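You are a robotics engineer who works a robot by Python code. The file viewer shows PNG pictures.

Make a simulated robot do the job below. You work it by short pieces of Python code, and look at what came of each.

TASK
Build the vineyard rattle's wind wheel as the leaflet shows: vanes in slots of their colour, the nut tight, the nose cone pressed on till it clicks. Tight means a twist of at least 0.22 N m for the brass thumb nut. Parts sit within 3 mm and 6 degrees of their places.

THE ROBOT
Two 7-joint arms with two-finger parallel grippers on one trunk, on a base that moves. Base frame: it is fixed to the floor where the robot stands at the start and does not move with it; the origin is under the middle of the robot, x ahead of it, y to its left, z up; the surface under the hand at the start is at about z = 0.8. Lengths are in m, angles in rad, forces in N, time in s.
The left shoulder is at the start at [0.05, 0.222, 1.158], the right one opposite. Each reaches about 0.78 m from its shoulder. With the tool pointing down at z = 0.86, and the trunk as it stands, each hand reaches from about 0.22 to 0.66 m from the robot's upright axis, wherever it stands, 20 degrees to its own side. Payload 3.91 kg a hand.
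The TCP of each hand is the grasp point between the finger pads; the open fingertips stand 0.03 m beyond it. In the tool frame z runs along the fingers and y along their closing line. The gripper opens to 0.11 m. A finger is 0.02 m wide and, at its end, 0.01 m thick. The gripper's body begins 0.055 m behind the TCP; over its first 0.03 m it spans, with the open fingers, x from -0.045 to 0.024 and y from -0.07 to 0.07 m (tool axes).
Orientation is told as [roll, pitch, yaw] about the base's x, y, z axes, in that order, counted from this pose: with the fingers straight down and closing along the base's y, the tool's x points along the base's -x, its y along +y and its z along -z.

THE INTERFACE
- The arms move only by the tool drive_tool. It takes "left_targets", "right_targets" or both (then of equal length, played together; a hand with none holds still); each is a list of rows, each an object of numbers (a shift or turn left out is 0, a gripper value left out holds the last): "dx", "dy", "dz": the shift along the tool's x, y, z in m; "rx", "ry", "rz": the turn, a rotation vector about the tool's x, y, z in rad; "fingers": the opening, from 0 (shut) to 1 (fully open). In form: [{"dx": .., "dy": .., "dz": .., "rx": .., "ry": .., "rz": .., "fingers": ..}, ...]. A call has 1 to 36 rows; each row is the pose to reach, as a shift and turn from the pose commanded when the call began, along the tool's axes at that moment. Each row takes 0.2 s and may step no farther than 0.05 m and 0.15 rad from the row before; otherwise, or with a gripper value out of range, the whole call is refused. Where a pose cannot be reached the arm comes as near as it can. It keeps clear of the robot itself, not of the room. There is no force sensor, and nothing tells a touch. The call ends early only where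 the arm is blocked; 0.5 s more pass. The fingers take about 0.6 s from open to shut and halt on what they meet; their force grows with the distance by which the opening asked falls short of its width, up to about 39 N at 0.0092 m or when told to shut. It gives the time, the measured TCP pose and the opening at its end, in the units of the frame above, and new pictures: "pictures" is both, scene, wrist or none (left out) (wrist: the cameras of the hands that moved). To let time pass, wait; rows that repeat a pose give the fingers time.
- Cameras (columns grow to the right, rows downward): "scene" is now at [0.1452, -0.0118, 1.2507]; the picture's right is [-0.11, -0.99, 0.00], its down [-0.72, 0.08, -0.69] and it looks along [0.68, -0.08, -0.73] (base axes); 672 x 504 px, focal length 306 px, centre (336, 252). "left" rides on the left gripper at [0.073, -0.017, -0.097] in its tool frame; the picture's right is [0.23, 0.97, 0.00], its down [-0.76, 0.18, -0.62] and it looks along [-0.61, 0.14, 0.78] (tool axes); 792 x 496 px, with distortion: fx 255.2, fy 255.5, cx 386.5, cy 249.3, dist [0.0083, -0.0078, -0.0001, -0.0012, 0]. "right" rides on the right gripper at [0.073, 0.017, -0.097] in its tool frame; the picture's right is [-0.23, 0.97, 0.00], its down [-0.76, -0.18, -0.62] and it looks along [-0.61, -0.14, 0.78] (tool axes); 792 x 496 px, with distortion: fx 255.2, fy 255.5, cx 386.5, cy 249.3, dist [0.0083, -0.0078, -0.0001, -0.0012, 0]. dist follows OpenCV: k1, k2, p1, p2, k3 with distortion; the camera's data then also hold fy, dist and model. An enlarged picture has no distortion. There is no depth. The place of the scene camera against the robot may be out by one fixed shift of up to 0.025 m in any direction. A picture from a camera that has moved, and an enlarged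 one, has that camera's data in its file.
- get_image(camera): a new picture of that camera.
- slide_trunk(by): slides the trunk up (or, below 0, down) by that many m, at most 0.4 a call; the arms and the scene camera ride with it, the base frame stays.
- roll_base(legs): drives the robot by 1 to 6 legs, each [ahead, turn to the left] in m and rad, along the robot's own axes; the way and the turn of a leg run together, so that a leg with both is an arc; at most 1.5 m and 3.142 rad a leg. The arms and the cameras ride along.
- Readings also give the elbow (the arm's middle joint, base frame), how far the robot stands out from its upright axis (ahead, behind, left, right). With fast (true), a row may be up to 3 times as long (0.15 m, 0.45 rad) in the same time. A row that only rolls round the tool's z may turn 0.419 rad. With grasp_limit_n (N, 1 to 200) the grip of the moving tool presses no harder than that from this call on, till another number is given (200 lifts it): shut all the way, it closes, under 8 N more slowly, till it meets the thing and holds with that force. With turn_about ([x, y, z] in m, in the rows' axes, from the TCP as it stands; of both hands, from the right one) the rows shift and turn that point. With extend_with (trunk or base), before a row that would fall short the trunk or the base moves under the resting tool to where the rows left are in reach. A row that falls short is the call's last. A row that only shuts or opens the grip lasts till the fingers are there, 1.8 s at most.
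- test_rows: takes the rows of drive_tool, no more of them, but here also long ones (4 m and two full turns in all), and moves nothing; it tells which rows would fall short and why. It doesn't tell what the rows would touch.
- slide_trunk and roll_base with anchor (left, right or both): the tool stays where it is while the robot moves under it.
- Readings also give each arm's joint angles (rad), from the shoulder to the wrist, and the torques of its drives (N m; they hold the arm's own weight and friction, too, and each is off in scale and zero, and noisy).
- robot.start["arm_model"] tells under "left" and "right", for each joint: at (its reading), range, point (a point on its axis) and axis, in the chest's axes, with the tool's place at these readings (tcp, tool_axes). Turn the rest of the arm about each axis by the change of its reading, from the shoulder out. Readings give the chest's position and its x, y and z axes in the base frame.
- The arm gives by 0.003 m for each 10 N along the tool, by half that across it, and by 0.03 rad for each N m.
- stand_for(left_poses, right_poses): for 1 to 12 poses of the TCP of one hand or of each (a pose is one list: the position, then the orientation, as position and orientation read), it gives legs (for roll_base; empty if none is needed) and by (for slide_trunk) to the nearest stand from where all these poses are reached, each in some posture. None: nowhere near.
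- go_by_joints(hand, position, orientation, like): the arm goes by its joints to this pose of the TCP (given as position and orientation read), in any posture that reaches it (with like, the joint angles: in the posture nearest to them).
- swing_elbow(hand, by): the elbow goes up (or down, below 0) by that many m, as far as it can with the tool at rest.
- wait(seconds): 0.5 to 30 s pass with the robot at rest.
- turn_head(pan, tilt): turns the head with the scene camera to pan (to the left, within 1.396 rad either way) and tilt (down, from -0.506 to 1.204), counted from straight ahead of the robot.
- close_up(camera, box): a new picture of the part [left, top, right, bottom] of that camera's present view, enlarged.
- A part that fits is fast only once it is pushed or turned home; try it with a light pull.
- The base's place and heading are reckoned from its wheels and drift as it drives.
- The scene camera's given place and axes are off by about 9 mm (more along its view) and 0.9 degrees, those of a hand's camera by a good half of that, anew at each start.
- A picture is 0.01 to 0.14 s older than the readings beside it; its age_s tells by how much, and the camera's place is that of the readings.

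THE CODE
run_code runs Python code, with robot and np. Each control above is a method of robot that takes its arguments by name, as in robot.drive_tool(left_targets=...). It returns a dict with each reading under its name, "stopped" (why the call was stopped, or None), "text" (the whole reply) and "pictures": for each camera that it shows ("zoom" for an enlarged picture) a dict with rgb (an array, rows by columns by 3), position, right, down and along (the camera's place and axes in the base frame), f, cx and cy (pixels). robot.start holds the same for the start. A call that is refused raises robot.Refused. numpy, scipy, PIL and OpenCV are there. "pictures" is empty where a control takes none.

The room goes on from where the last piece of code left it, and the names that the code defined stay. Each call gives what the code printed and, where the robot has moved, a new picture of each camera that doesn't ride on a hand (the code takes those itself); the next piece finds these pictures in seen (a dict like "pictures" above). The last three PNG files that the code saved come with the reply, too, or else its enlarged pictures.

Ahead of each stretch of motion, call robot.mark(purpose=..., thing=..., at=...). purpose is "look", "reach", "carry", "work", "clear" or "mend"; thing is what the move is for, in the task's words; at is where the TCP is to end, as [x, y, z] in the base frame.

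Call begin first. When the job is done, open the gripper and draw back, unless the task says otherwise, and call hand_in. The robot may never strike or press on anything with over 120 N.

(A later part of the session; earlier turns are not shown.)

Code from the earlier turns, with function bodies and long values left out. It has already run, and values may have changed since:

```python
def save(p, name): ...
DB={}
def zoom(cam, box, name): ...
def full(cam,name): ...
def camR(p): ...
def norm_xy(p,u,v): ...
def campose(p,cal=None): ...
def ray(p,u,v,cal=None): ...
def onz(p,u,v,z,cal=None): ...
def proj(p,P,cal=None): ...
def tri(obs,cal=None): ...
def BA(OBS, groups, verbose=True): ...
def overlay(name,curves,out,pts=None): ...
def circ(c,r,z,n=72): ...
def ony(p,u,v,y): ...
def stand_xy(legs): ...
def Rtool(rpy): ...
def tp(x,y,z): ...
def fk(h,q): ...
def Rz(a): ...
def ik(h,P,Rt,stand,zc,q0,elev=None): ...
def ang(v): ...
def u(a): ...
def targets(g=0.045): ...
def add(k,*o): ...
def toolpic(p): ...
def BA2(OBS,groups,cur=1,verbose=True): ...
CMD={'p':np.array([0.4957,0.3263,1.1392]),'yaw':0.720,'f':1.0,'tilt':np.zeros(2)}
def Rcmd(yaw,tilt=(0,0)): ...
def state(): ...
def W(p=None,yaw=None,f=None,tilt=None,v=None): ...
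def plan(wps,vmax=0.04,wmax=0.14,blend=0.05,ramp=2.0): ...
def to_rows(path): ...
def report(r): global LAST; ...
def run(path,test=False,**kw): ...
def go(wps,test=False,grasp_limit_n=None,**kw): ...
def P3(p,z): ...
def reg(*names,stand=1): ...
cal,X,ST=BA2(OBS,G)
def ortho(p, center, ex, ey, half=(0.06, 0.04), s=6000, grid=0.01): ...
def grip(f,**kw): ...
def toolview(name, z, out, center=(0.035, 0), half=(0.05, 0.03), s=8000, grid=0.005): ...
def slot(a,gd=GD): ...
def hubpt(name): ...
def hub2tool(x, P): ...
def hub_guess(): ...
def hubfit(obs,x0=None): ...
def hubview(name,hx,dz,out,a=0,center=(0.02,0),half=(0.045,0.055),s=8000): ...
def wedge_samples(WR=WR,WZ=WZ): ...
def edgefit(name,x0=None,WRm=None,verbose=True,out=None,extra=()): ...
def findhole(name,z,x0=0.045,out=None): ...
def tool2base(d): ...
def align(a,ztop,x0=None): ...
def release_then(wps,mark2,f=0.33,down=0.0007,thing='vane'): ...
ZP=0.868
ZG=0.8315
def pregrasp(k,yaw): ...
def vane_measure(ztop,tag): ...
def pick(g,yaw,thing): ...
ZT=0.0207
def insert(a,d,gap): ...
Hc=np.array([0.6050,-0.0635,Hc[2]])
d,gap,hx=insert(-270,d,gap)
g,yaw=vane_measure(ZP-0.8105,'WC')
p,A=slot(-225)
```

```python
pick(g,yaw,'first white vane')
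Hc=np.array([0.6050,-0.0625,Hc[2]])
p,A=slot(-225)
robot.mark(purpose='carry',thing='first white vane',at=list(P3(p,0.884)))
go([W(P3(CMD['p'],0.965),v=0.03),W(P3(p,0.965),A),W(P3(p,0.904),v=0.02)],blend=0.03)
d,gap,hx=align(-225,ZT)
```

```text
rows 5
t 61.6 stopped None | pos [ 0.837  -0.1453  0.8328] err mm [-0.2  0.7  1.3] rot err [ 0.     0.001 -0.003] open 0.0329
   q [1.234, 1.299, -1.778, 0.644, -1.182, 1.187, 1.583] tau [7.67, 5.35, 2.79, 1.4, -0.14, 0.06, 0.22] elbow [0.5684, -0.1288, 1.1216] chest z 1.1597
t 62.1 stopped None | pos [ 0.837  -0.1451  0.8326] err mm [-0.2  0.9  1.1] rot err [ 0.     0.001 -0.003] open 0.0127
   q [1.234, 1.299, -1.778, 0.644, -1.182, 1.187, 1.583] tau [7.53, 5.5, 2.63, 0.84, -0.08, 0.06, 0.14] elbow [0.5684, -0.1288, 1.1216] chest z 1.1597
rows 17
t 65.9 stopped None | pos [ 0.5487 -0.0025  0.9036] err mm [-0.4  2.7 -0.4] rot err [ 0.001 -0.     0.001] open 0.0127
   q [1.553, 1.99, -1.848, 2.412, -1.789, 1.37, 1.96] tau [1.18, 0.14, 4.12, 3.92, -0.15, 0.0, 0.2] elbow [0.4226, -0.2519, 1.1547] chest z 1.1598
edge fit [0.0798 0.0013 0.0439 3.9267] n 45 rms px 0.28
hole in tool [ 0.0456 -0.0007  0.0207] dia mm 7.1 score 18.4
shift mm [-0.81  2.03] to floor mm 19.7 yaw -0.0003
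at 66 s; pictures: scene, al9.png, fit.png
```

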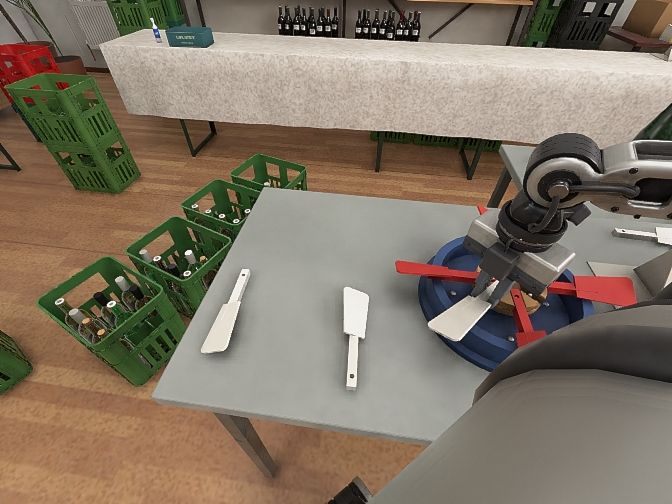

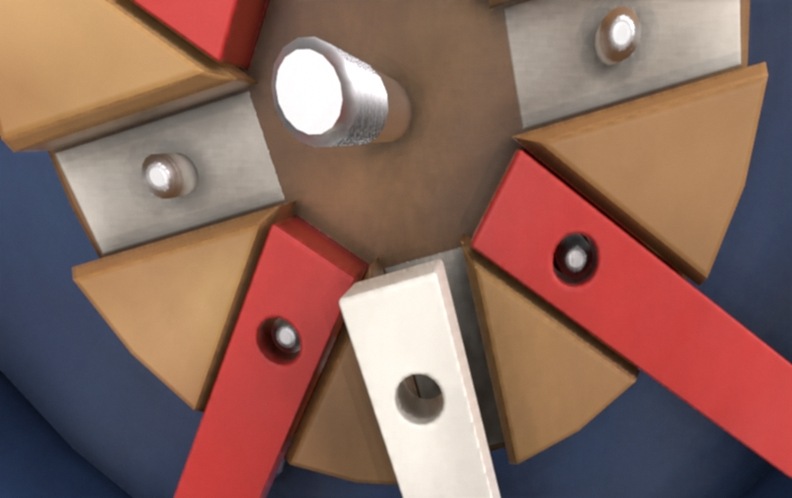

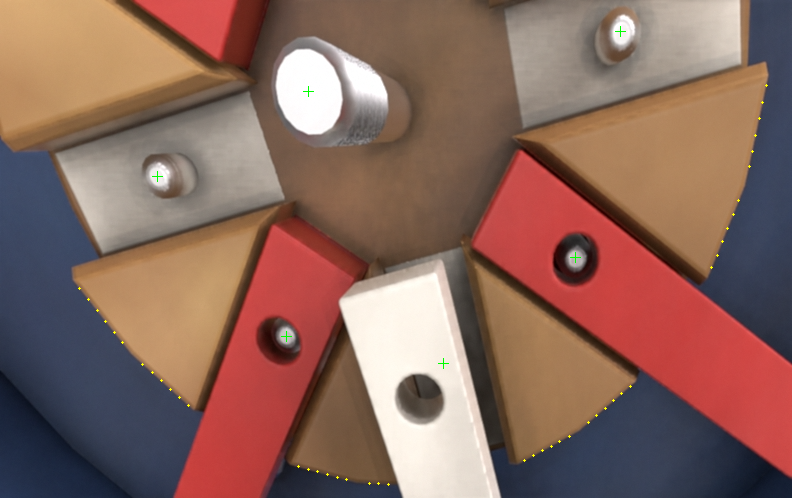

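```python
def insert(a,d,gap):
    go([W(CMD['p']+tool2base([d[0],d[1],0.002]),v=0.003),W(CMD['p']+tool2base([d[0],d[1],gap]),v=0.005)],blend=0.002)
    return align(a,ZT)
d,gap,hx=insert(-225,d*0.9,gap)
```

```text
rows 7
t 67.5 stopped None | pos [ 0.547  -0.0057  0.885 ] err mm [-0.3  0.3  0.7] rot err [ 0.     0.001 -0.001] open 0.0127
   q [1.518, 1.974, -1.909, 2.398, -1.847, 1.299, 1.977] tau [1.47, 0.62, 4.34, 4.0, -0.1, 0.01, 0.17] elbow [0.4245, -0.2535, 1.1574] chest z 1.1598
edge fit [ 0.0802 -0.0013  0.0245  3.9272] n 29 rms px 0.27
hole in tool [ 0.0456 -0.0006  0.0207] dia mm 7.1 score 17.8
shift mm [-0.35 -0.66] to floor mm 0.3 yaw 0.0002
at 68 s; pictures: scene, al10.png, fit.png
```

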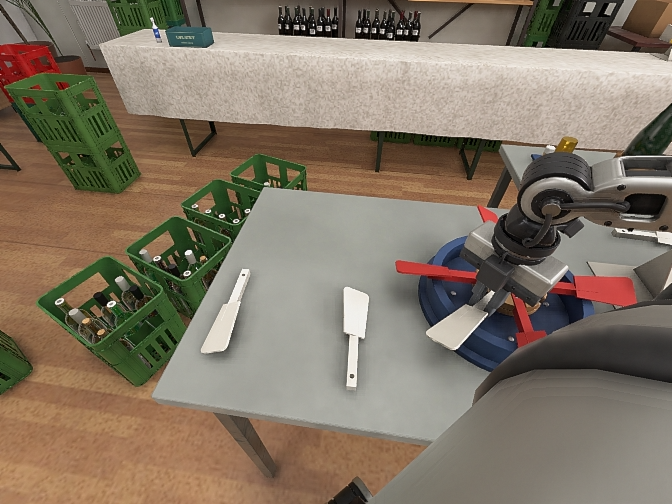

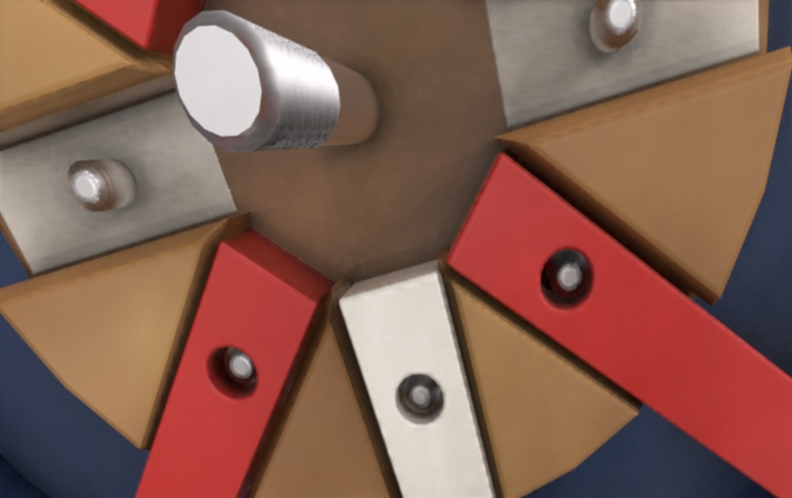

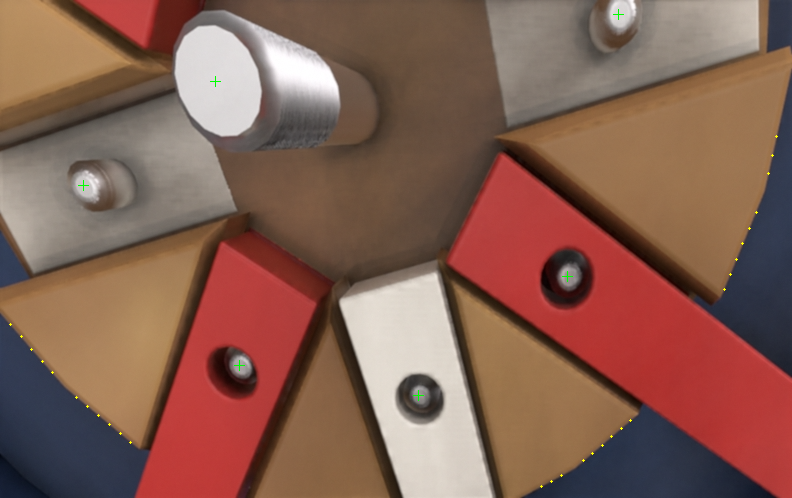

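```python
yaw=np.radians(-177.3); g=pregrasp('WB',yaw)+[-0.002,0,0]
release_then([W(P3(CMD['p'],0.955),v=0.03),W(P3(g,0.93),yaw,0.38),W(P3(g,ZP),v=0.03)],dict(purpose='reach',thing='second white vane',at=list(P3(g,ZG))),thing='first white vane',down=0.0003)
g,yaw=vane_measure(ZP-0.8105,'WB'); print(g,yaw,CMD)
p,A=slot(-135)
go([W(P3(CMD['p'],0.965),v=0.03),W(P3(p,0.97),A),W(P3(p,0.904),v=0.02)],blend=0.03,test=True)
```

```text
t 68.5 stopped None | pos [ 0.547  -0.0057  0.8851] err mm [-0.3  0.3  1.1] rot err [ 0.     0.001 -0.001] open 0.0364
   q [1.518, 1.974, -1.908, 2.398, -1.847, 1.299, 1.976] tau [1.56, 0.94, 4.15, 4.13, -0.07, 0.1, 0.17] elbow [0.4245, -0.2535, 1.1574] chest z 1.1598
rows 16
t 72.3 stopped None | pos [0.55   0.3998 0.8684] err mm [-0.2 -1.8  0.4] rot err [-0.004  0.002 -0.001] open 0.042
   q [1.438, 0.442, -1.723, 1.491, -1.674, 1.356, 1.744] tau [14.72, 1.06, 5.67, 3.61, -0.1, 0.04, 0.2] elbow [0.5928, 0.1261, 1.1232] chest z 1.1626
hole [ 0.0442 -0.0022  0.0575] angle deg -0.76 half width mm 7.19
[0.5493 0.4038 0.8105] -3.107675554712929 {'p': array([0.5502, 0.4016, 0.868 ]), 'yaw': np.float64(-3.0944687637859465), 'f': np.float64(0.38), 'tilt': array([0., 0.])}
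rows 21
every row is in reach
at 72 s; pictures: scene, pv_WB.png, vm.png
```

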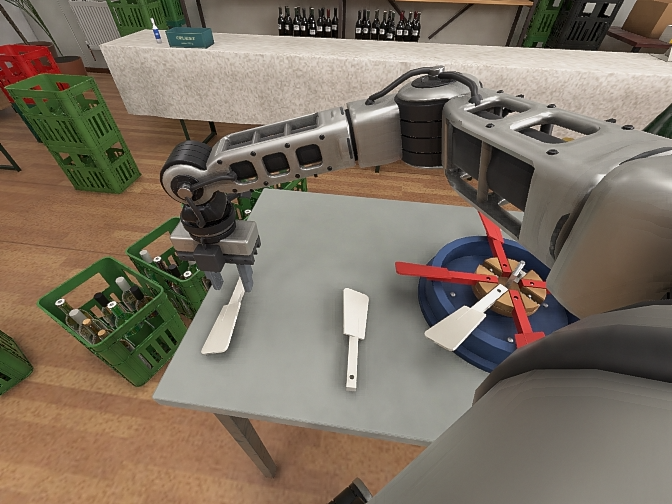

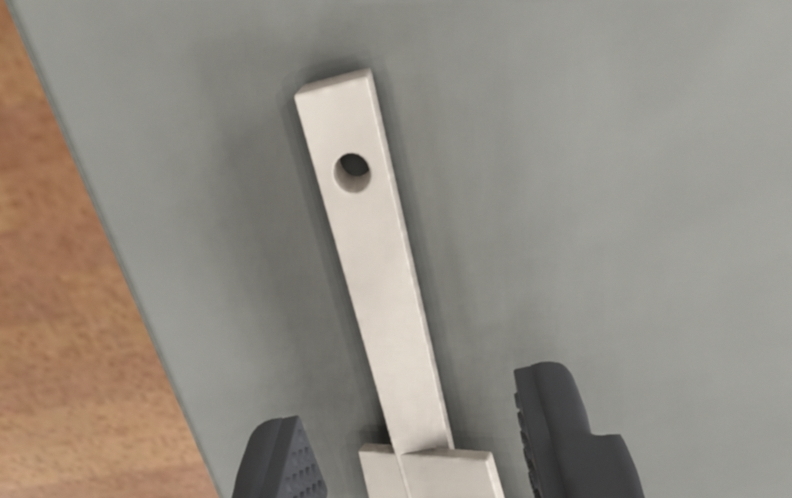

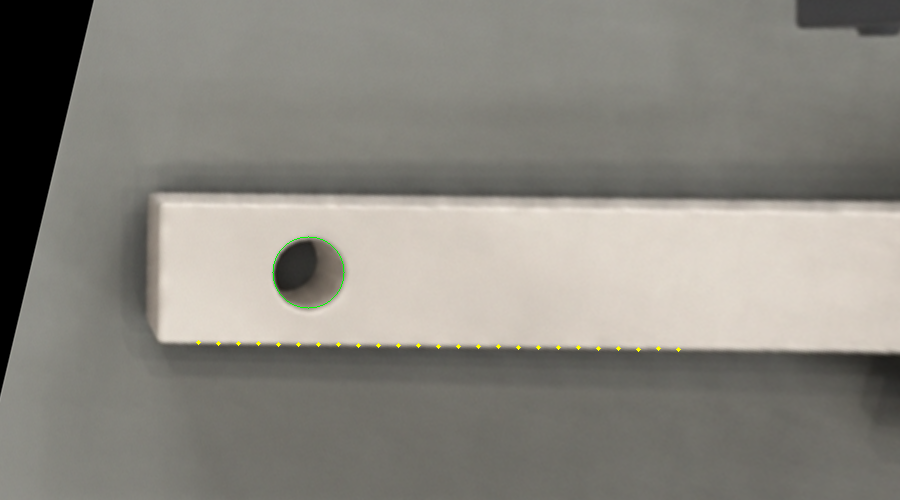

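```python
pick(g,yaw,'second white vane')
Hc=np.array([0.6048,-0.0632,Hc[2]])
p,A=slot(-135)
robot.mark(purpose='carry',thing='second white vane',at=list(P3(p,0.884)))
go([W(P3(CMD['p'],0.965),v=0.03),W(P3(p,0.97),A),W(P3(p,0.904),v=0.02)],blend=0.03)
d,gap,hx=align(-135,ZT)
```

```text
rows 5
t 73.8 stopped None | pos [0.5487 0.4054 0.8322] err mm [-0.6  1.6  0.7] rot err [-0.004  0.003  0.006] open 0.0327
   q [1.372, 0.407, -1.749, 1.424, -1.716, 1.297, 1.733] tau [14.76, 0.65, 5.5, 3.85, -0.11, 0.05, 0.2] elbow [0.5849, 0.1278, 1.101] chest z 1.1626
t 74.3 stopped None | pos [0.5487 0.4054 0.8324] err mm [-0.6  1.6  0.9] rot err [-0.005  0.004 -0.003] open 0.0124
   q [1.372, 0.407, -1.747, 1.424, -1.716, 1.297, 1.742] tau [13.8, 0.53, 5.45, 3.43, -0.03, 0.03, 0.13] elbow [0.5849, 0.1278, 1.101] chest z 1.1626
rows 22
t 79.1 stopped None | pos [ 0.5475 -0.1177  0.9049] err mm [-0.   1.4  0.9] rot err [-0.003  0.    -0.   ] open 0.0124
   q [1.688, 2.384, -1.874, 2.279, -1.782, 1.461, -0.133] tau [-2.12, -1.23, 4.35, 3.66, -0.2, -0.04, 0.18] elbow [0.3055, -0.2729, 1.1314] chest z 1.1608
edge fit [ 0.0787 -0.0003  0.0444  2.3566] n 42 rms px 0.31
hole in tool [ 0.0449 -0.0007  0.0207] dia mm 7.2 score 18.2
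shift mm [-1.28  0.45] to floor mm 20.2 yaw 0.0004
at 79 s; pictures: scene, al11.png, fit.png
```

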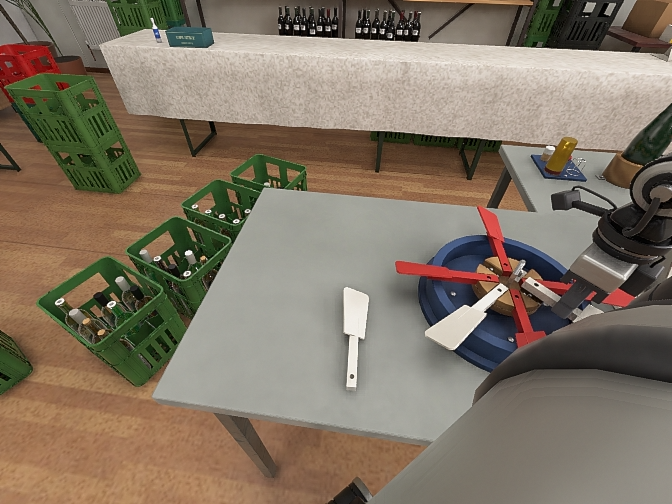

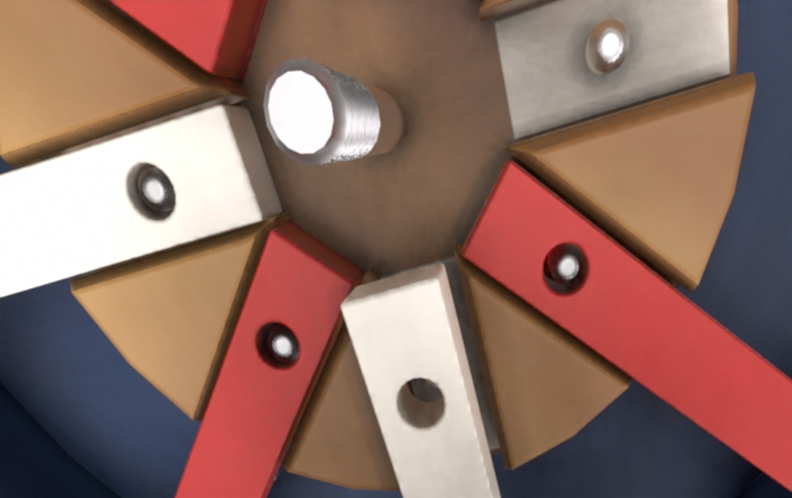

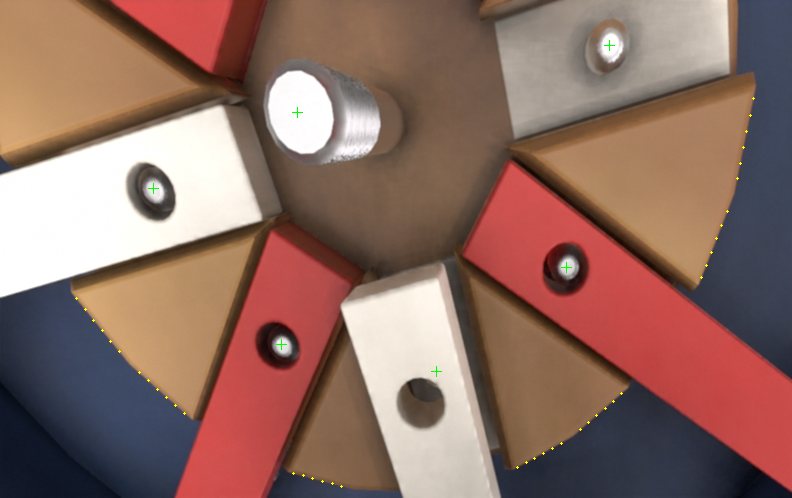

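```python
d,gap,hx=insert(-135,d*0.9,gap)
```

```text
rows 7
t 80.8 stopped None | pos [ 0.546  -0.1193  0.8835] err mm [-1.   0.8 -0.3] rot err [-0.003  0.    -0.   ] open 0.0124
   q [1.684, 2.374, -1.953, 2.258, -1.831, 1.393, -0.129] tau [-1.94, -0.99, 4.66, 4.07, -0.11, -0.02, 0.17] elbow [0.3078, -0.2738, 1.1311] chest z 1.1608
edge fit [ 0.0799 -0.0007  0.0235  2.3565] n 26 rms px 0.33
hole in tool [ 0.045  -0.0006  0.0207] dia mm 7.2 score 17.8
shift mm [-0.13 -0.02] to floor mm -0.7 yaw 0.0003
at 81 s; pictures: scene, al12.png, fit.png
```

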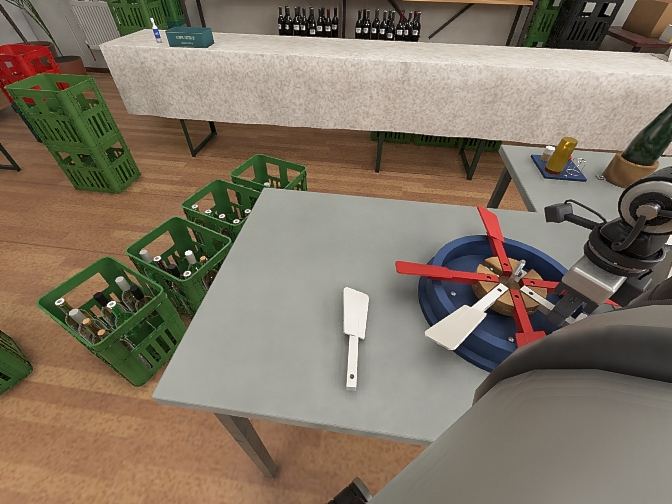

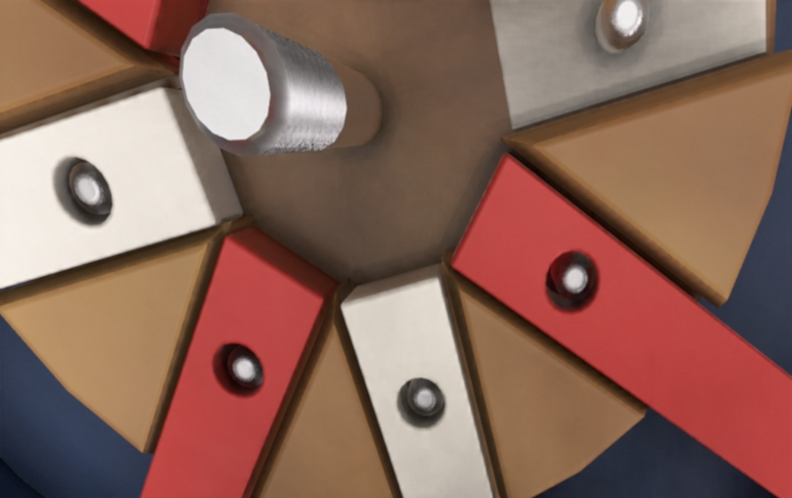

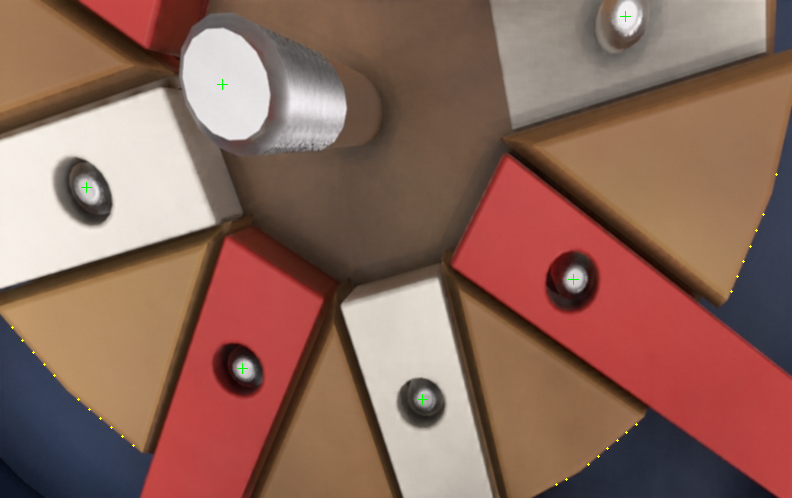

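```python
yaw=np.radians(2.0); g=pregrasp('WA',yaw)+[-0.001,0.001,0]
wps=[W(P3(CMD['p'],0.96),v=0.03),W([0.55,0.10,0.96],np.radians(-45),0.38),W(P3(g,0.925),yaw),W(P3(g,ZP),v=0.03)]
t=robot.test_rows(right_targets=to_rows(plan(wps)))['text']; print(t)
assert 'every row' in t
release_then(wps,dict(purpose='reach',thing='third white vane',at=list(P3(g,ZG))),thing='second white vane',down=0)
g,yaw=vane_measure(ZP-0.8105,'WA'); print(g,yaw,CMD)
p,A=slot(-45)
go([W(P3(CMD['p'],0.95),v=0.03),W(P3(p,0.985),A),W(P3(p,0.904),v=0.02)],blend=0.03,test=True)
```

```text
every row is in reach
t 81.8 stopped None | pos [ 0.5461 -0.1193  0.8834] err mm [-0.9  0.8 -0.4] rot err [-0.003  0.    -0.   ] open 0.0359
   q [1.684, 2.374, -1.953, 2.257, -1.831, 1.393, -0.129] tau [-1.82, -0.71, 4.61, 4.3, -0.06, 0.05, 0.2] elbow [0.3078, -0.2738, 1.1311] chest z 1.1608
rows 23
t 86.8 stopped None | pos [0.477  0.1874 0.8673] err mm [ 0.2  0.6 -0.7] rot err [-0.004 -0.     0.002] open 0.0415
   q [1.426, 1.073, -1.866, 2.386, -1.93, 1.342, -1.094] tau [8.25, 1.83, 4.06, 4.68, -0.07, 0.0, 0.19] elbow [0.5956, -0.0648, 1.1313] chest z 1.1589
hole [ 0.0442 -0.0016  0.0575] angle deg -0.12 half width mm 6.85
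[0.4776 0.1857 0.8105] 0.03289635731631472 {'p': array([0.4768, 0.1868, 0.868 ]), 'yaw': np.float64(0.03490658503988659), 'f': np.float64(0.38), 'tilt': array([0., 0.])}
rows 17
every row is in reach
at 87 s; pictures: scene, pv_WA.png, vm.png
```

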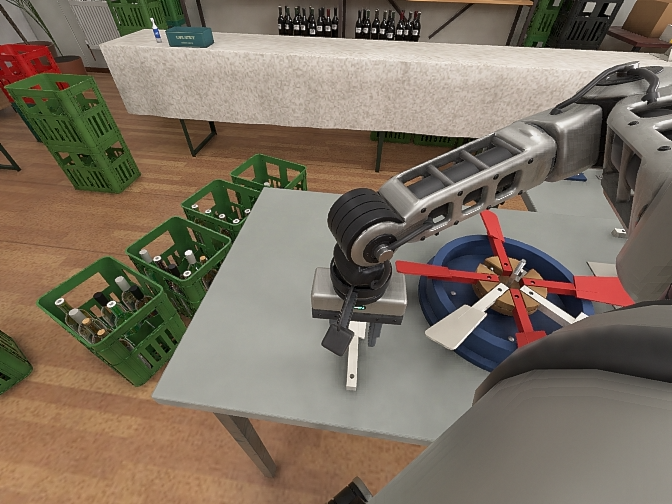

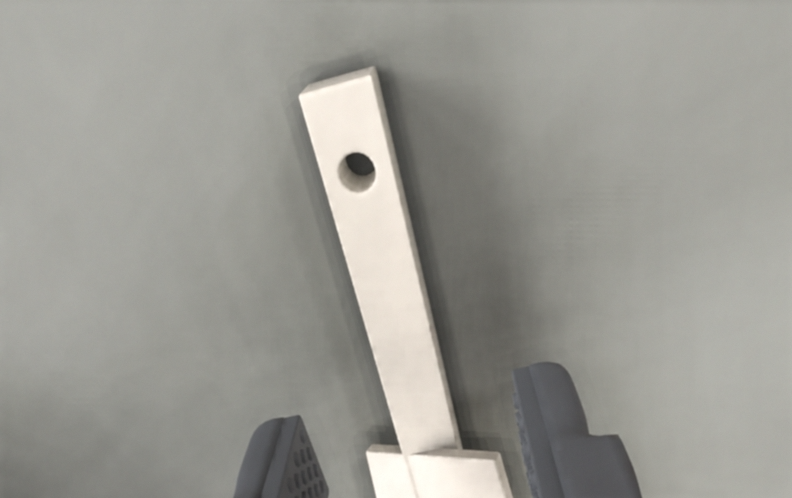

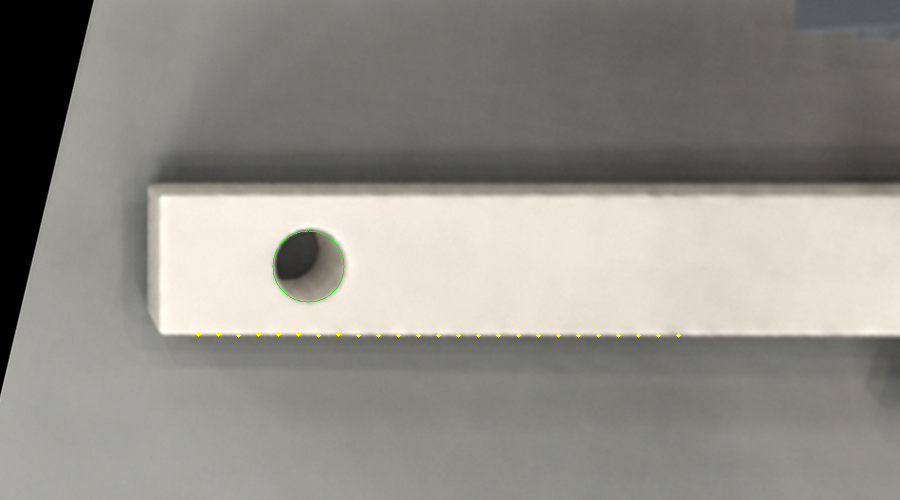

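```python
pick(g,yaw,'third white vane')
p,A=slot(-45)
robot.mark(purpose='carry',thing='third white vane',at=list(P3(p,0.884)))
go([W(P3(CMD['p'],0.95),v=0.03),W(P3(p,0.98),A),W(P3(p,0.904),v=0.02)],blend=0.03)
d,gap,hx=align(-45,ZT)
full('right','R_45');
```

```text
rows 5
t 88.3 stopped None | pos [0.4784 0.1852 0.8305] err mm [ 0.8 -0.5 -1. ] rot err [ 0.002 -0.002  0.001] open 0.0336
   q [1.379, 1.054, -1.946, 2.334, -2.035, 1.258, -1.086] tau [7.91, 1.07, 3.91, 4.93, -0.16, -0.08, 0.14] elbow [0.5949, -0.0585, 1.1152] chest z 1.1566
t 88.8 stopped None | pos [0.4784 0.1853 0.8304] err mm [ 0.8 -0.4 -1.1] rot err [ 0.    -0.001  0.001] open 0.0127
   q [1.377, 1.054, -1.946, 2.334, -2.035, 1.258, -1.086] tau [8.17, 1.58, 3.94, 5.15, 0.03, 0.11, 0.15] elbow [0.5949, -0.0585, 1.1152] chest z 1.1567
rows 18
t 92.7 stopped None | pos [ 0.661  -0.1213  0.9046] err mm [ 0.3 -0.8  0.6] rot err [0.001 0.004 0.003] open 0.0127
   q [1.686, 2.025, -1.85, 1.859, -1.669, 1.421, -1.778] tau [1.22, -0.54, 5.78, 3.55, -0.06, 0.0, 0.16] elbow [0.4096, -0.2586, 1.1373] chest z 1.1591
edge fit [ 0.0802 -0.0003  0.0443  0.7857] n 46 rms px 0.27
hole in tool [ 0.0449 -0.0008  0.0207] dia mm 7.2 score 19.7
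shift mm [0.29 0.55] to floor mm 20.1 yaw 0.0003
at 93 s; pictures: scene, al13.png, fit.png, R_45.png
```

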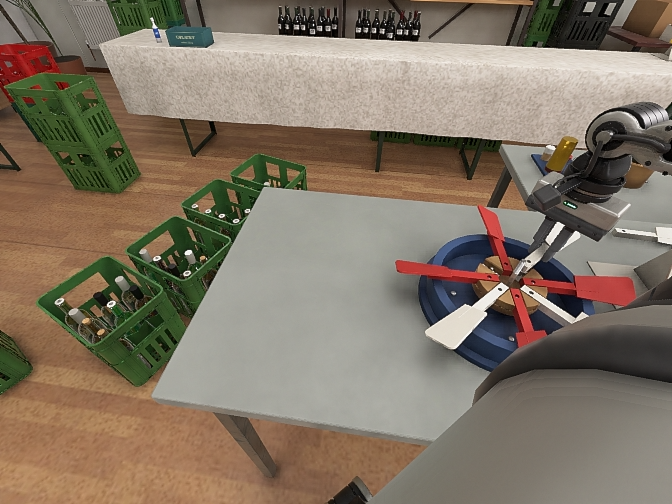

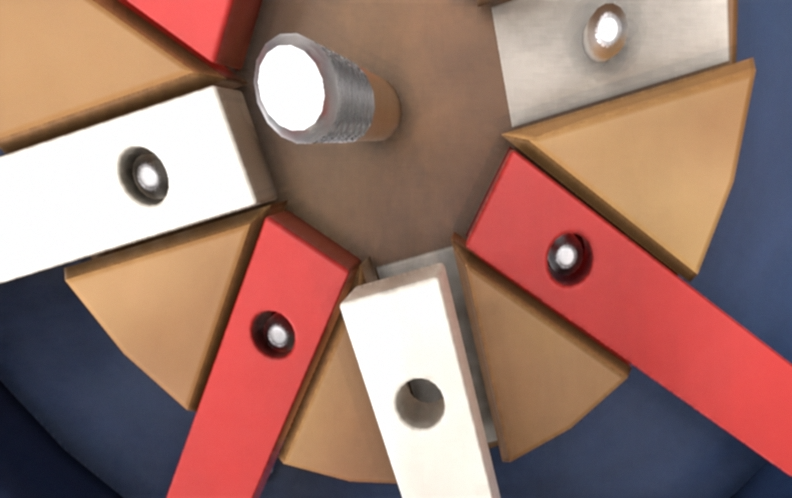

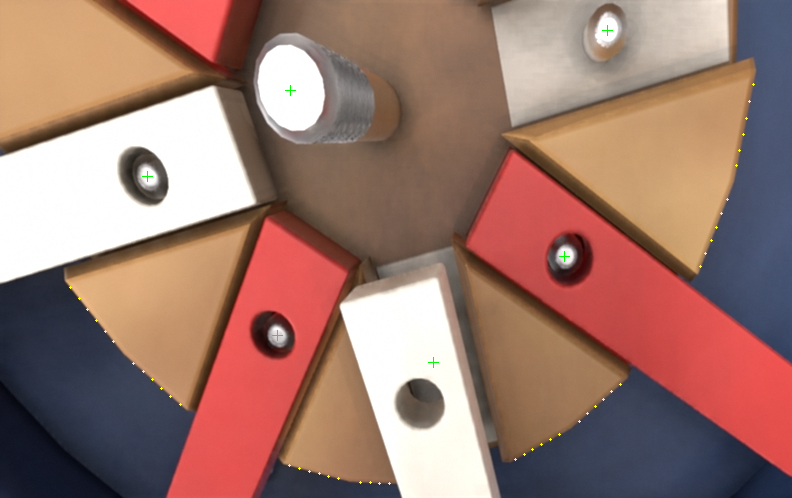

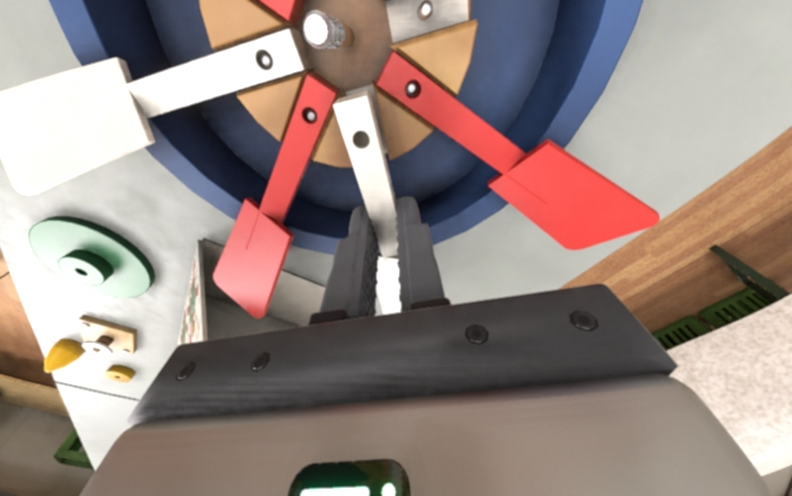

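```python
d,gap,hx=insert(-45,d*0.9,gap)
zoom('right',[0,190,260,420],'r5_p'); reg('r5_p')
```

```text
rows 7
t 94.4 stopped None | pos [ 0.6609 -0.12    0.8826] err mm [ 0.1 -0.1 -1.3] rot err [0.002 0.004 0.003] open 0.0127
   q [1.669, 2.007, -1.909, 1.841, -1.677, 1.344, -1.772] tau [1.44, -1.01, 5.2, 3.23, 0.06, -0.04, 0.17] elbow [0.4178, -0.2567, 1.142] chest z 1.1591
edge fit [ 0.0798 -0.001   0.0239  0.7854] n 27 rms px 0.31
hole in tool [ 0.0449 -0.0008  0.0207] dia mm 7.2 score 18.8
shift mm [-0.17 -0.19] to floor mm -0.3 yaw 0.0
at 94 s; pictures: scene, al14.png, fit.png, r5_p.png
```

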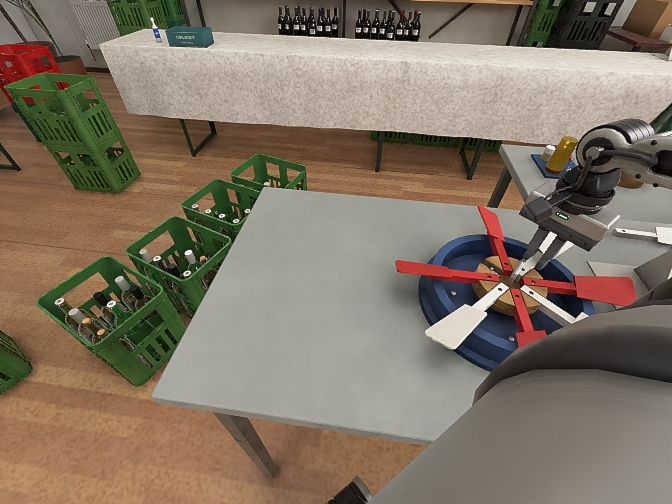

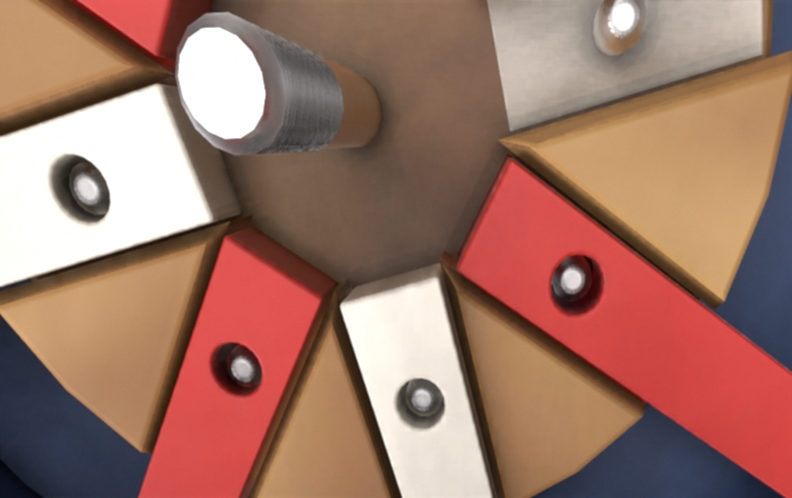

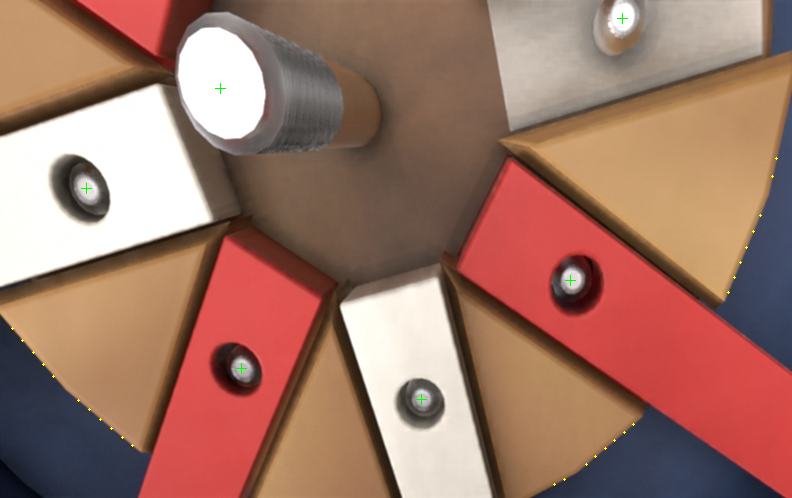

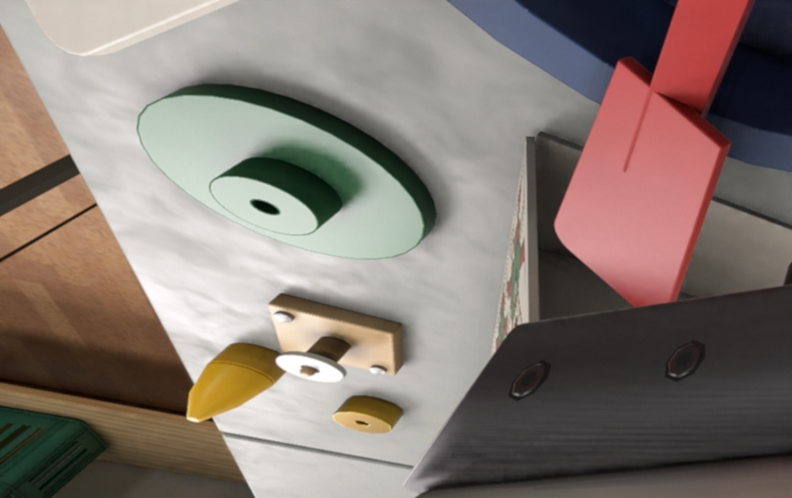

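```python
def to_cur(P,st=0):
    s=ST[st]; return (np.array(P)-[s[0],s[1],0])@Rz(s[2])
def plane(p,a,b):
    o,d1=ray(p,*a); _,d2=ray(p,*b); n=np.cross(d1,d2); return o,n/np.linalg.norm(n)
o,n=plane(DB['l_lf'],(247,98),(0,370))
for uv in ((201,72),(178,470)):
    oo,dd=ray(DB['s_lf'],*uv); P=oo+dd*((o-oo)@n)/(dd@n); print('left edge',to_cur(P))
print('bottom',to_cur(onz(DB['l_lf'],247,98,0.797)),onz(DB['r5_p'],528,137,0.797))
print('WD',to_cur(onz(DB['l_lf'],272,327,0.8098)),to_cur(onz(DB['l_lf'],206,314,0.8098)),'bottle',to_cur(onz(DB['l_lf'],118,372,0.796)),'support',to_cur(onz(DB['l_lf'],255,250,0.798)))
print('disc',onz(DB['r5_p'],265,207,0.818),to_cur(onz(DB['r_p'],619,223,0.818)),onz(DB['r5_p'],265,207,0.815),to_cur(onz(DB['r_p'],619,223,0.815)))
def segdist(a,b,c,d):
    t=np.linspace(0,1,60)[:,None]; A=a+(b-a)*t; C=c+(d-c)*t; return np.linalg.norm(A[:,None]-C[None],axis=2).min()
LT=(np.array([0.70,-0.278,1.062]),np.array([0.695,-0.71,1.062]))
gWD=np.array([0.831,-0.433,0.8315]); yWD=np.radians(-93)
for stand in ((0.15,-0.15,1.05),(0.15,-0.25,1.05),(0.15,-0.33,1.05),(0.15,-0.25,1.3),(0.15,-0.35,1.3),(0.15,-0.35,1.57),(0.13,-0.35,1.3)):
    for elev in (1.18,1.24,1.3):
        q,e,pts=ik('right',gWD,Rtool([0,0,yWD]),stand,1.241,np.array([0.8,1.4,-1.9,1.1,-1.2,1.0,-1.4]),elev=elev)
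        print(stand,elev,q.round(2),round(e,4),'elbow',pts[3].round(3),'clear',round(segdist(pts[3],pts[5],*LT),3))
```

```text
left edge [ 0.6932 -0.274   1.0619]
left edge [ 0.6119 -0.2749  0.9181]
bottom [ 0.5491 -0.2821  0.797 ] [ 0.5395 -0.2786  0.797 ]
WD [ 0.8381 -0.3882  0.8098] [ 0.8348 -0.4569  0.8098] bottle [ 0.9968 -0.6629  0.796 ] support [ 0.7286 -0.3632  0.798 ]
disc [ 0.4545 -0.3561  0.818 ] [ 0.4555 -0.3591  0.818 ] [ 0.4514 -0.3618  0.815 ] [ 0.4565 -0.361   0.815 ]
(0.15, -0.15, 1.05) 1.18 [ 0.54  1.54 -1.94  0.79 -0.25  0.77 -1.85] 0.0 elbow [ 0.629 -0.358  1.214] clear 0.062
(0.15, -0.15, 1.05) 1.24 [ 0.63  1.54 -2.04  0.79 -0.24  0.77 -1.85] 0.0 elbow [ 0.629 -0.358  1.214] clear 0.062
(0.15, -0.15, 1.05) 1.3 [ 0.72  1.54 -2.14  0.79 -0.22  0.77 -1.86] 0.0 elbow [ 0.63  -0.357  1.214] clear 0.062
(0.15, -0.25, 1.05) 1.18 [ 0.98  1.59 -2.    1.06 -0.88  0.74 -1.31] 0.0 elbow [ 0.629 -0.46   1.226] clear 0.066
(0.15, -0.25, 1.05) 1.24 [ 0.81  1.58 -1.84  1.06 -0.88  0.73 -1.31] 0.0 elbow [ 0.63  -0.459  1.227] clear 0.067
(0.15, -0.25, 1.05) 1.3 [ 0.67  1.58 -1.7   1.06 -0.87  0.73 -1.32] 0.0 elbow [ 0.63  -0.459  1.227] clear 0.067
(0.15, -0.33, 1.05) 1.18 [ 0.55  1.52 -1.37  1.14 -1.21  0.82 -0.99] 0.0 elbow [ 0.635 -0.525  1.213] clear 0.064
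(0.15, -0.33, 1.05) 1.24 [ 1.19  1.51 -2.07  1.15 -1.14  0.79 -1.01] 0.0 elbow [ 0.639 -0.519  1.219] clear 0.067
(0.15, -0.33, 1.05) 1.3 [ 1.62  1.48 -2.57  1.15 -1.05  0.75 -1.04] 0.0 elbow [ 0.643 -0.511  1.226] clear 0.071
(0.15, -0.25, 1.3) 1.18 [ 0.58  1.65 -2.24  1.01  0.15  0.64 -1.96] 0.0 elbow [ 0.661 -0.355  1.241] clear 0.08
(0.15, -0.25, 1.3) 1.24 [ 1.05  1.71 -2.57  1.01 -0.09  0.63 -1.83] 0.0 elbow [ 0.654 -0.374  1.242] clear 0.078
(0.15, -0.25, 1.3) 1.3 [ 0.98  1.7  -2.53  1.01 -0.04  0.63 -1.86] 0.0 elbow [ 0.655 -0.37   1.242] clear 0.078
(0.15, -0.35, 1.3) 1.18 [ 1.94  2.01 -2.5   1.18 -1.49  0.96 -1.  ] 0.0 elbow [ 0.615 -0.533  1.184] clear 0.048
(0.15, -0.35, 1.3) 1.24 [ 1.1   1.74 -2.24  1.18 -0.8   0.63 -1.21] 0.0 elbow [ 0.653 -0.475  1.245] clear 0.079
(0.15, -0.35, 1.3) 1.3 [ 0.35  1.69 -1.67  1.18 -0.49  0.56 -1.37] 0.0 elbow [ 0.663 -0.448  1.256] clear 0.084
(0.15, -0.35, 1.57) 1.18 [ 0.2   1.59 -2.3   1.06  0.86  0.73 -2.24] 0.0 elbow [ 0.67  -0.311  1.228] clear 0.079
(0.15, -0.35, 1.57) 1.24 [ 0.48  1.59 -2.57  1.06  0.84  0.72 -2.23] 0.0 elbow [ 0.67  -0.313  1.229] clear 0.08
(0.15, -0.35, 1.57) 1.3 [ 0.48  1.59 -2.57  1.06  0.84  0.72 -2.23] 0.0 elbow [ 0.67  -0.313  1.229] clear 0.08
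(0.13, -0.35, 1.3) 1.18 [ 1.55  1.74 -2.57  1.05 -0.89  0.74 -1.22] 0.0 elbow [ 0.631 -0.478  1.225] clear 0.067
(0.13, -0.35, 1.3) 1.24 [ 0.82  1.65 -2.05  1.05 -0.57  0.66 -1.36] 0.0 elbow [ 0.642 -0.452  1.239] clear 0.074
(0.13, -0.35, 1.3) 1.3 [ 0.4   1.64 -1.69  1.05 -0.47  0.64 -1.41] 0.0 elbow [ 0.644 -0.444  1.241] clear 0.075
at 94 s; pictures: none, as the robot has not moved
```

```python
wps=[W(P3(CMD['p'],0.97),v=0.03),W([0.66,-0.10,1.05],np.radians(-115),0.38)]
t=robot.test_rows(right_targets=to_rows(plan(wps)))['text']; print(t)
assert 'every row' in t
release_then(wps,dict(purpose='reach',thing='last white vane',at=[0.835,-0.43,0.8315]),thing='third white vane',down=0)
zoom('scene',[380,180,672,400],'s6'); reg('s6')
robot.mark(purpose='look',thing='room behind the robot before backing up',at=list(CMD['p']))
r=robot.turn_head(pan=1.39,tilt=0.45); save(r['pictures']['scene'],'back.png')
```

```text
every row is in reach
t 95.4 stopped None | pos [ 0.6609 -0.12    0.8825] err mm [ 0.1 -0.1 -1.4] rot err [0.002 0.004 0.003] open 0.0362
   q [1.669, 2.007, -1.909, 1.841, -1.677, 1.344, -1.773] tau [1.51, -0.59, 5.66, 3.63, -0.02, 0.05, 0.17] elbow [0.4178, -0.2567, 1.142] chest z 1.1591
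rows 13
t 98.6 stopped None | pos [ 0.6589 -0.1004  1.0503] err mm [-1.1 -0.4  0.3] rot err [ 0.001  0.002 -0.002] open 0.042
   q [1.473, 1.979, -1.241, 1.887, -1.457, 1.787, -0.487] tau [2.5, 1.16, 5.41, 2.57, -0.08, 0.05, 0.1] elbow [0.422, -0.2513, 1.1755] chest z 1.161
at 101 s; pictures: scene, s6.png, back.png
```

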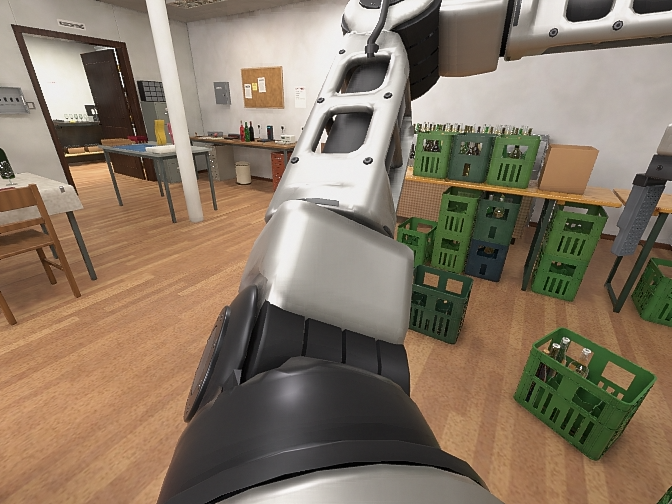

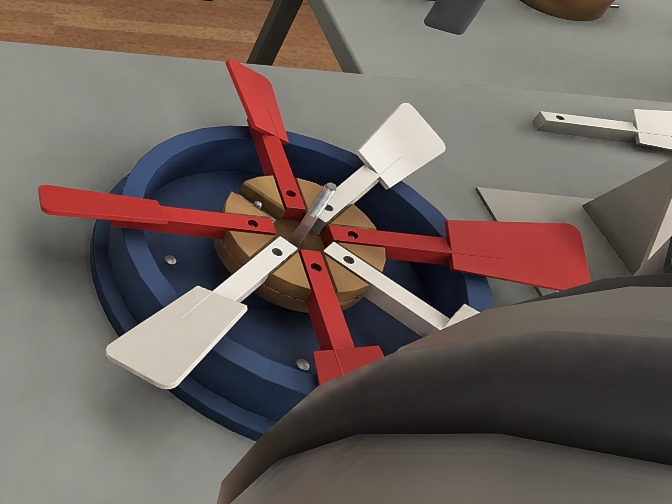

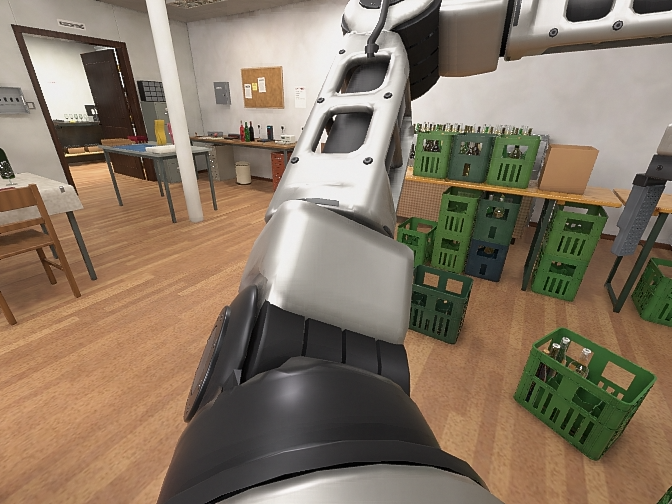

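```python
print('WD by scene',onz(DB['s6'],560,118,0.8098),onz(DB['s6'],636,126,0.8098))
robot.mark(purpose='reach',thing='last white vane',at=[0.835,-0.43,0.8315])
r=robot.turn_head(pan=-1.0,tilt=0.72)
r=robot.slide_trunk(by=0.08); print(r['right_position'],r['trunk travel left (down, up)'],r['stopped'])
assert r['right_position'][2]>1.12
r=robot.roll_base(legs=[[-0.03,0.895],[-0.393,0],[0,-0.40]]); print(r['text']); LAST=r
S7=r['pictures']['scene']; S7['cam']='scene'; DB['S7']=S7
full('right','R7');
```

```text
WD by scene [ 0.835  -0.3878  0.8098] [ 0.8329 -0.4556  0.8098]
[0.6588, -0.0995, 1.13] [-0.481, 0.001] None
time: 111.1
left_position: [0.0166, 0.2097, 1.2598]
left_orientation: [0.0, -0.001, 1.181]
left_opening: 0.1101
left_joint angles: [-0.466, 2.33, 0.764, 1.684, 2.246, -1.625, 0.59]
left_joint torques: [9.73, 4.39, 4.48, -2.47, -0.04, -0.01, -0.01]
left_elbow: [-0.2131, 0.0336, 1.4222]
right_position: [0.7133, -0.2684, 1.1301]
right_orientation: [0.0, -0.001, -1.547]
right_opening: 0.042
right_joint angles: [1.442, 1.981, -1.213, 1.883, -1.445, 1.782, -0.49]
right_joint torques: [1.43, 1.76, 5.84, 2.28, -0.14, 0.14, 0.19]
right_elbow: [0.5661, -0.5125, 1.26]
trunk travel left (down, up): [-0.48, 0.002]
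robot x, y, heading: [0.1232, -0.2718, 1.181]
stands out: [0.454, 0.293, 0.503, 0.604]
chest position: [0.1233, -0.2745, 1.2379]
chest axes: [[0.3795, 0.9252, -0.0001], [-0.9252, 0.3795, -0.0003], [-0.0002, 0.0002, 1.0]]
head pan, tilt: [-1.0, 0.721]
at 111 s; pictures: scene, R7.png
```

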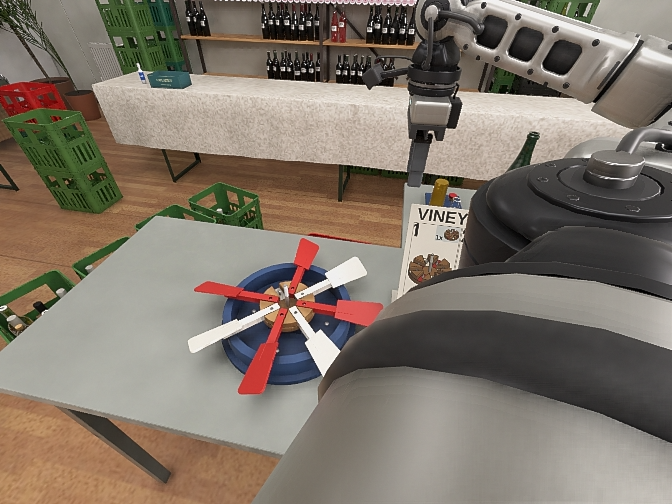

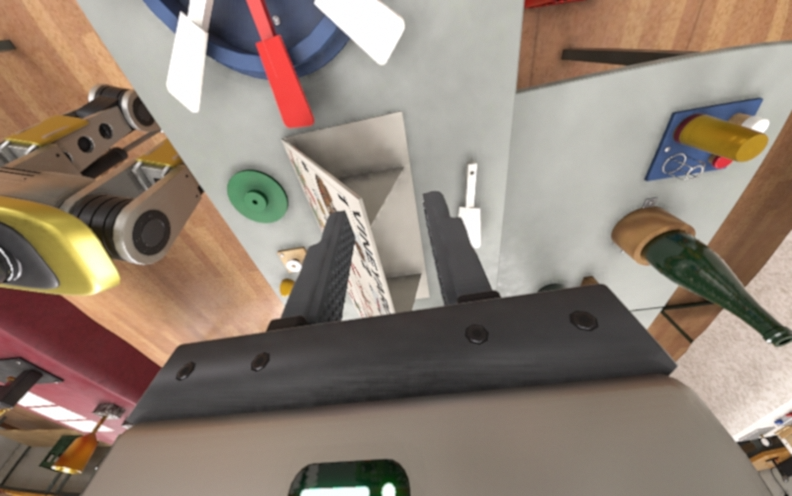

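```python
zoom('scene',[235,262,347,346],'s7_hub'); zoom('right',[215,100,505,282],'r7_a'); zoom('right',[215,160,375,310],'r7_b')
reg('s7_hub','r7_a','r7_b','R7','S7',stand=2)
for n in ('s7_hub','r7_a','r7_b'):
    print(n,{k:proj(DB[n],X[k])[0].round(0).tolist() for k in X if (0<proj(DB[n],X[k])[0]).all() and (proj(DB[n],X[k])[0]<[792,498]).all()})
```

```text
s7_hub {'sp': [308.0, 140.0], 'p180': [287.0, 325.0], 'p135': [224.0, 288.0], 'p90': [221.0, 225.0], 'p45': [274.0, 176.0], 'p315': [413.0, 199.0], 'p270': [422.0, 259.0], 'p225': [370.0, 314.0], 'scrL': [118.0, 294.0], 'scrR': [556.0, 370.0], 'p0': [352.0, 165.0]}
r7_a {'peg': [217.0, 458.0], 'pscr': [184.0, 427.0]}
r7_b {'peg': [394.0, 357.0], 'nut': [478.0, 455.0], 'cone': [362.0, 454.0], 'pscr': [354.0, 320.0]}
at 111 s; pictures: s7_hub.png, r7_a.png, r7_b.png
```

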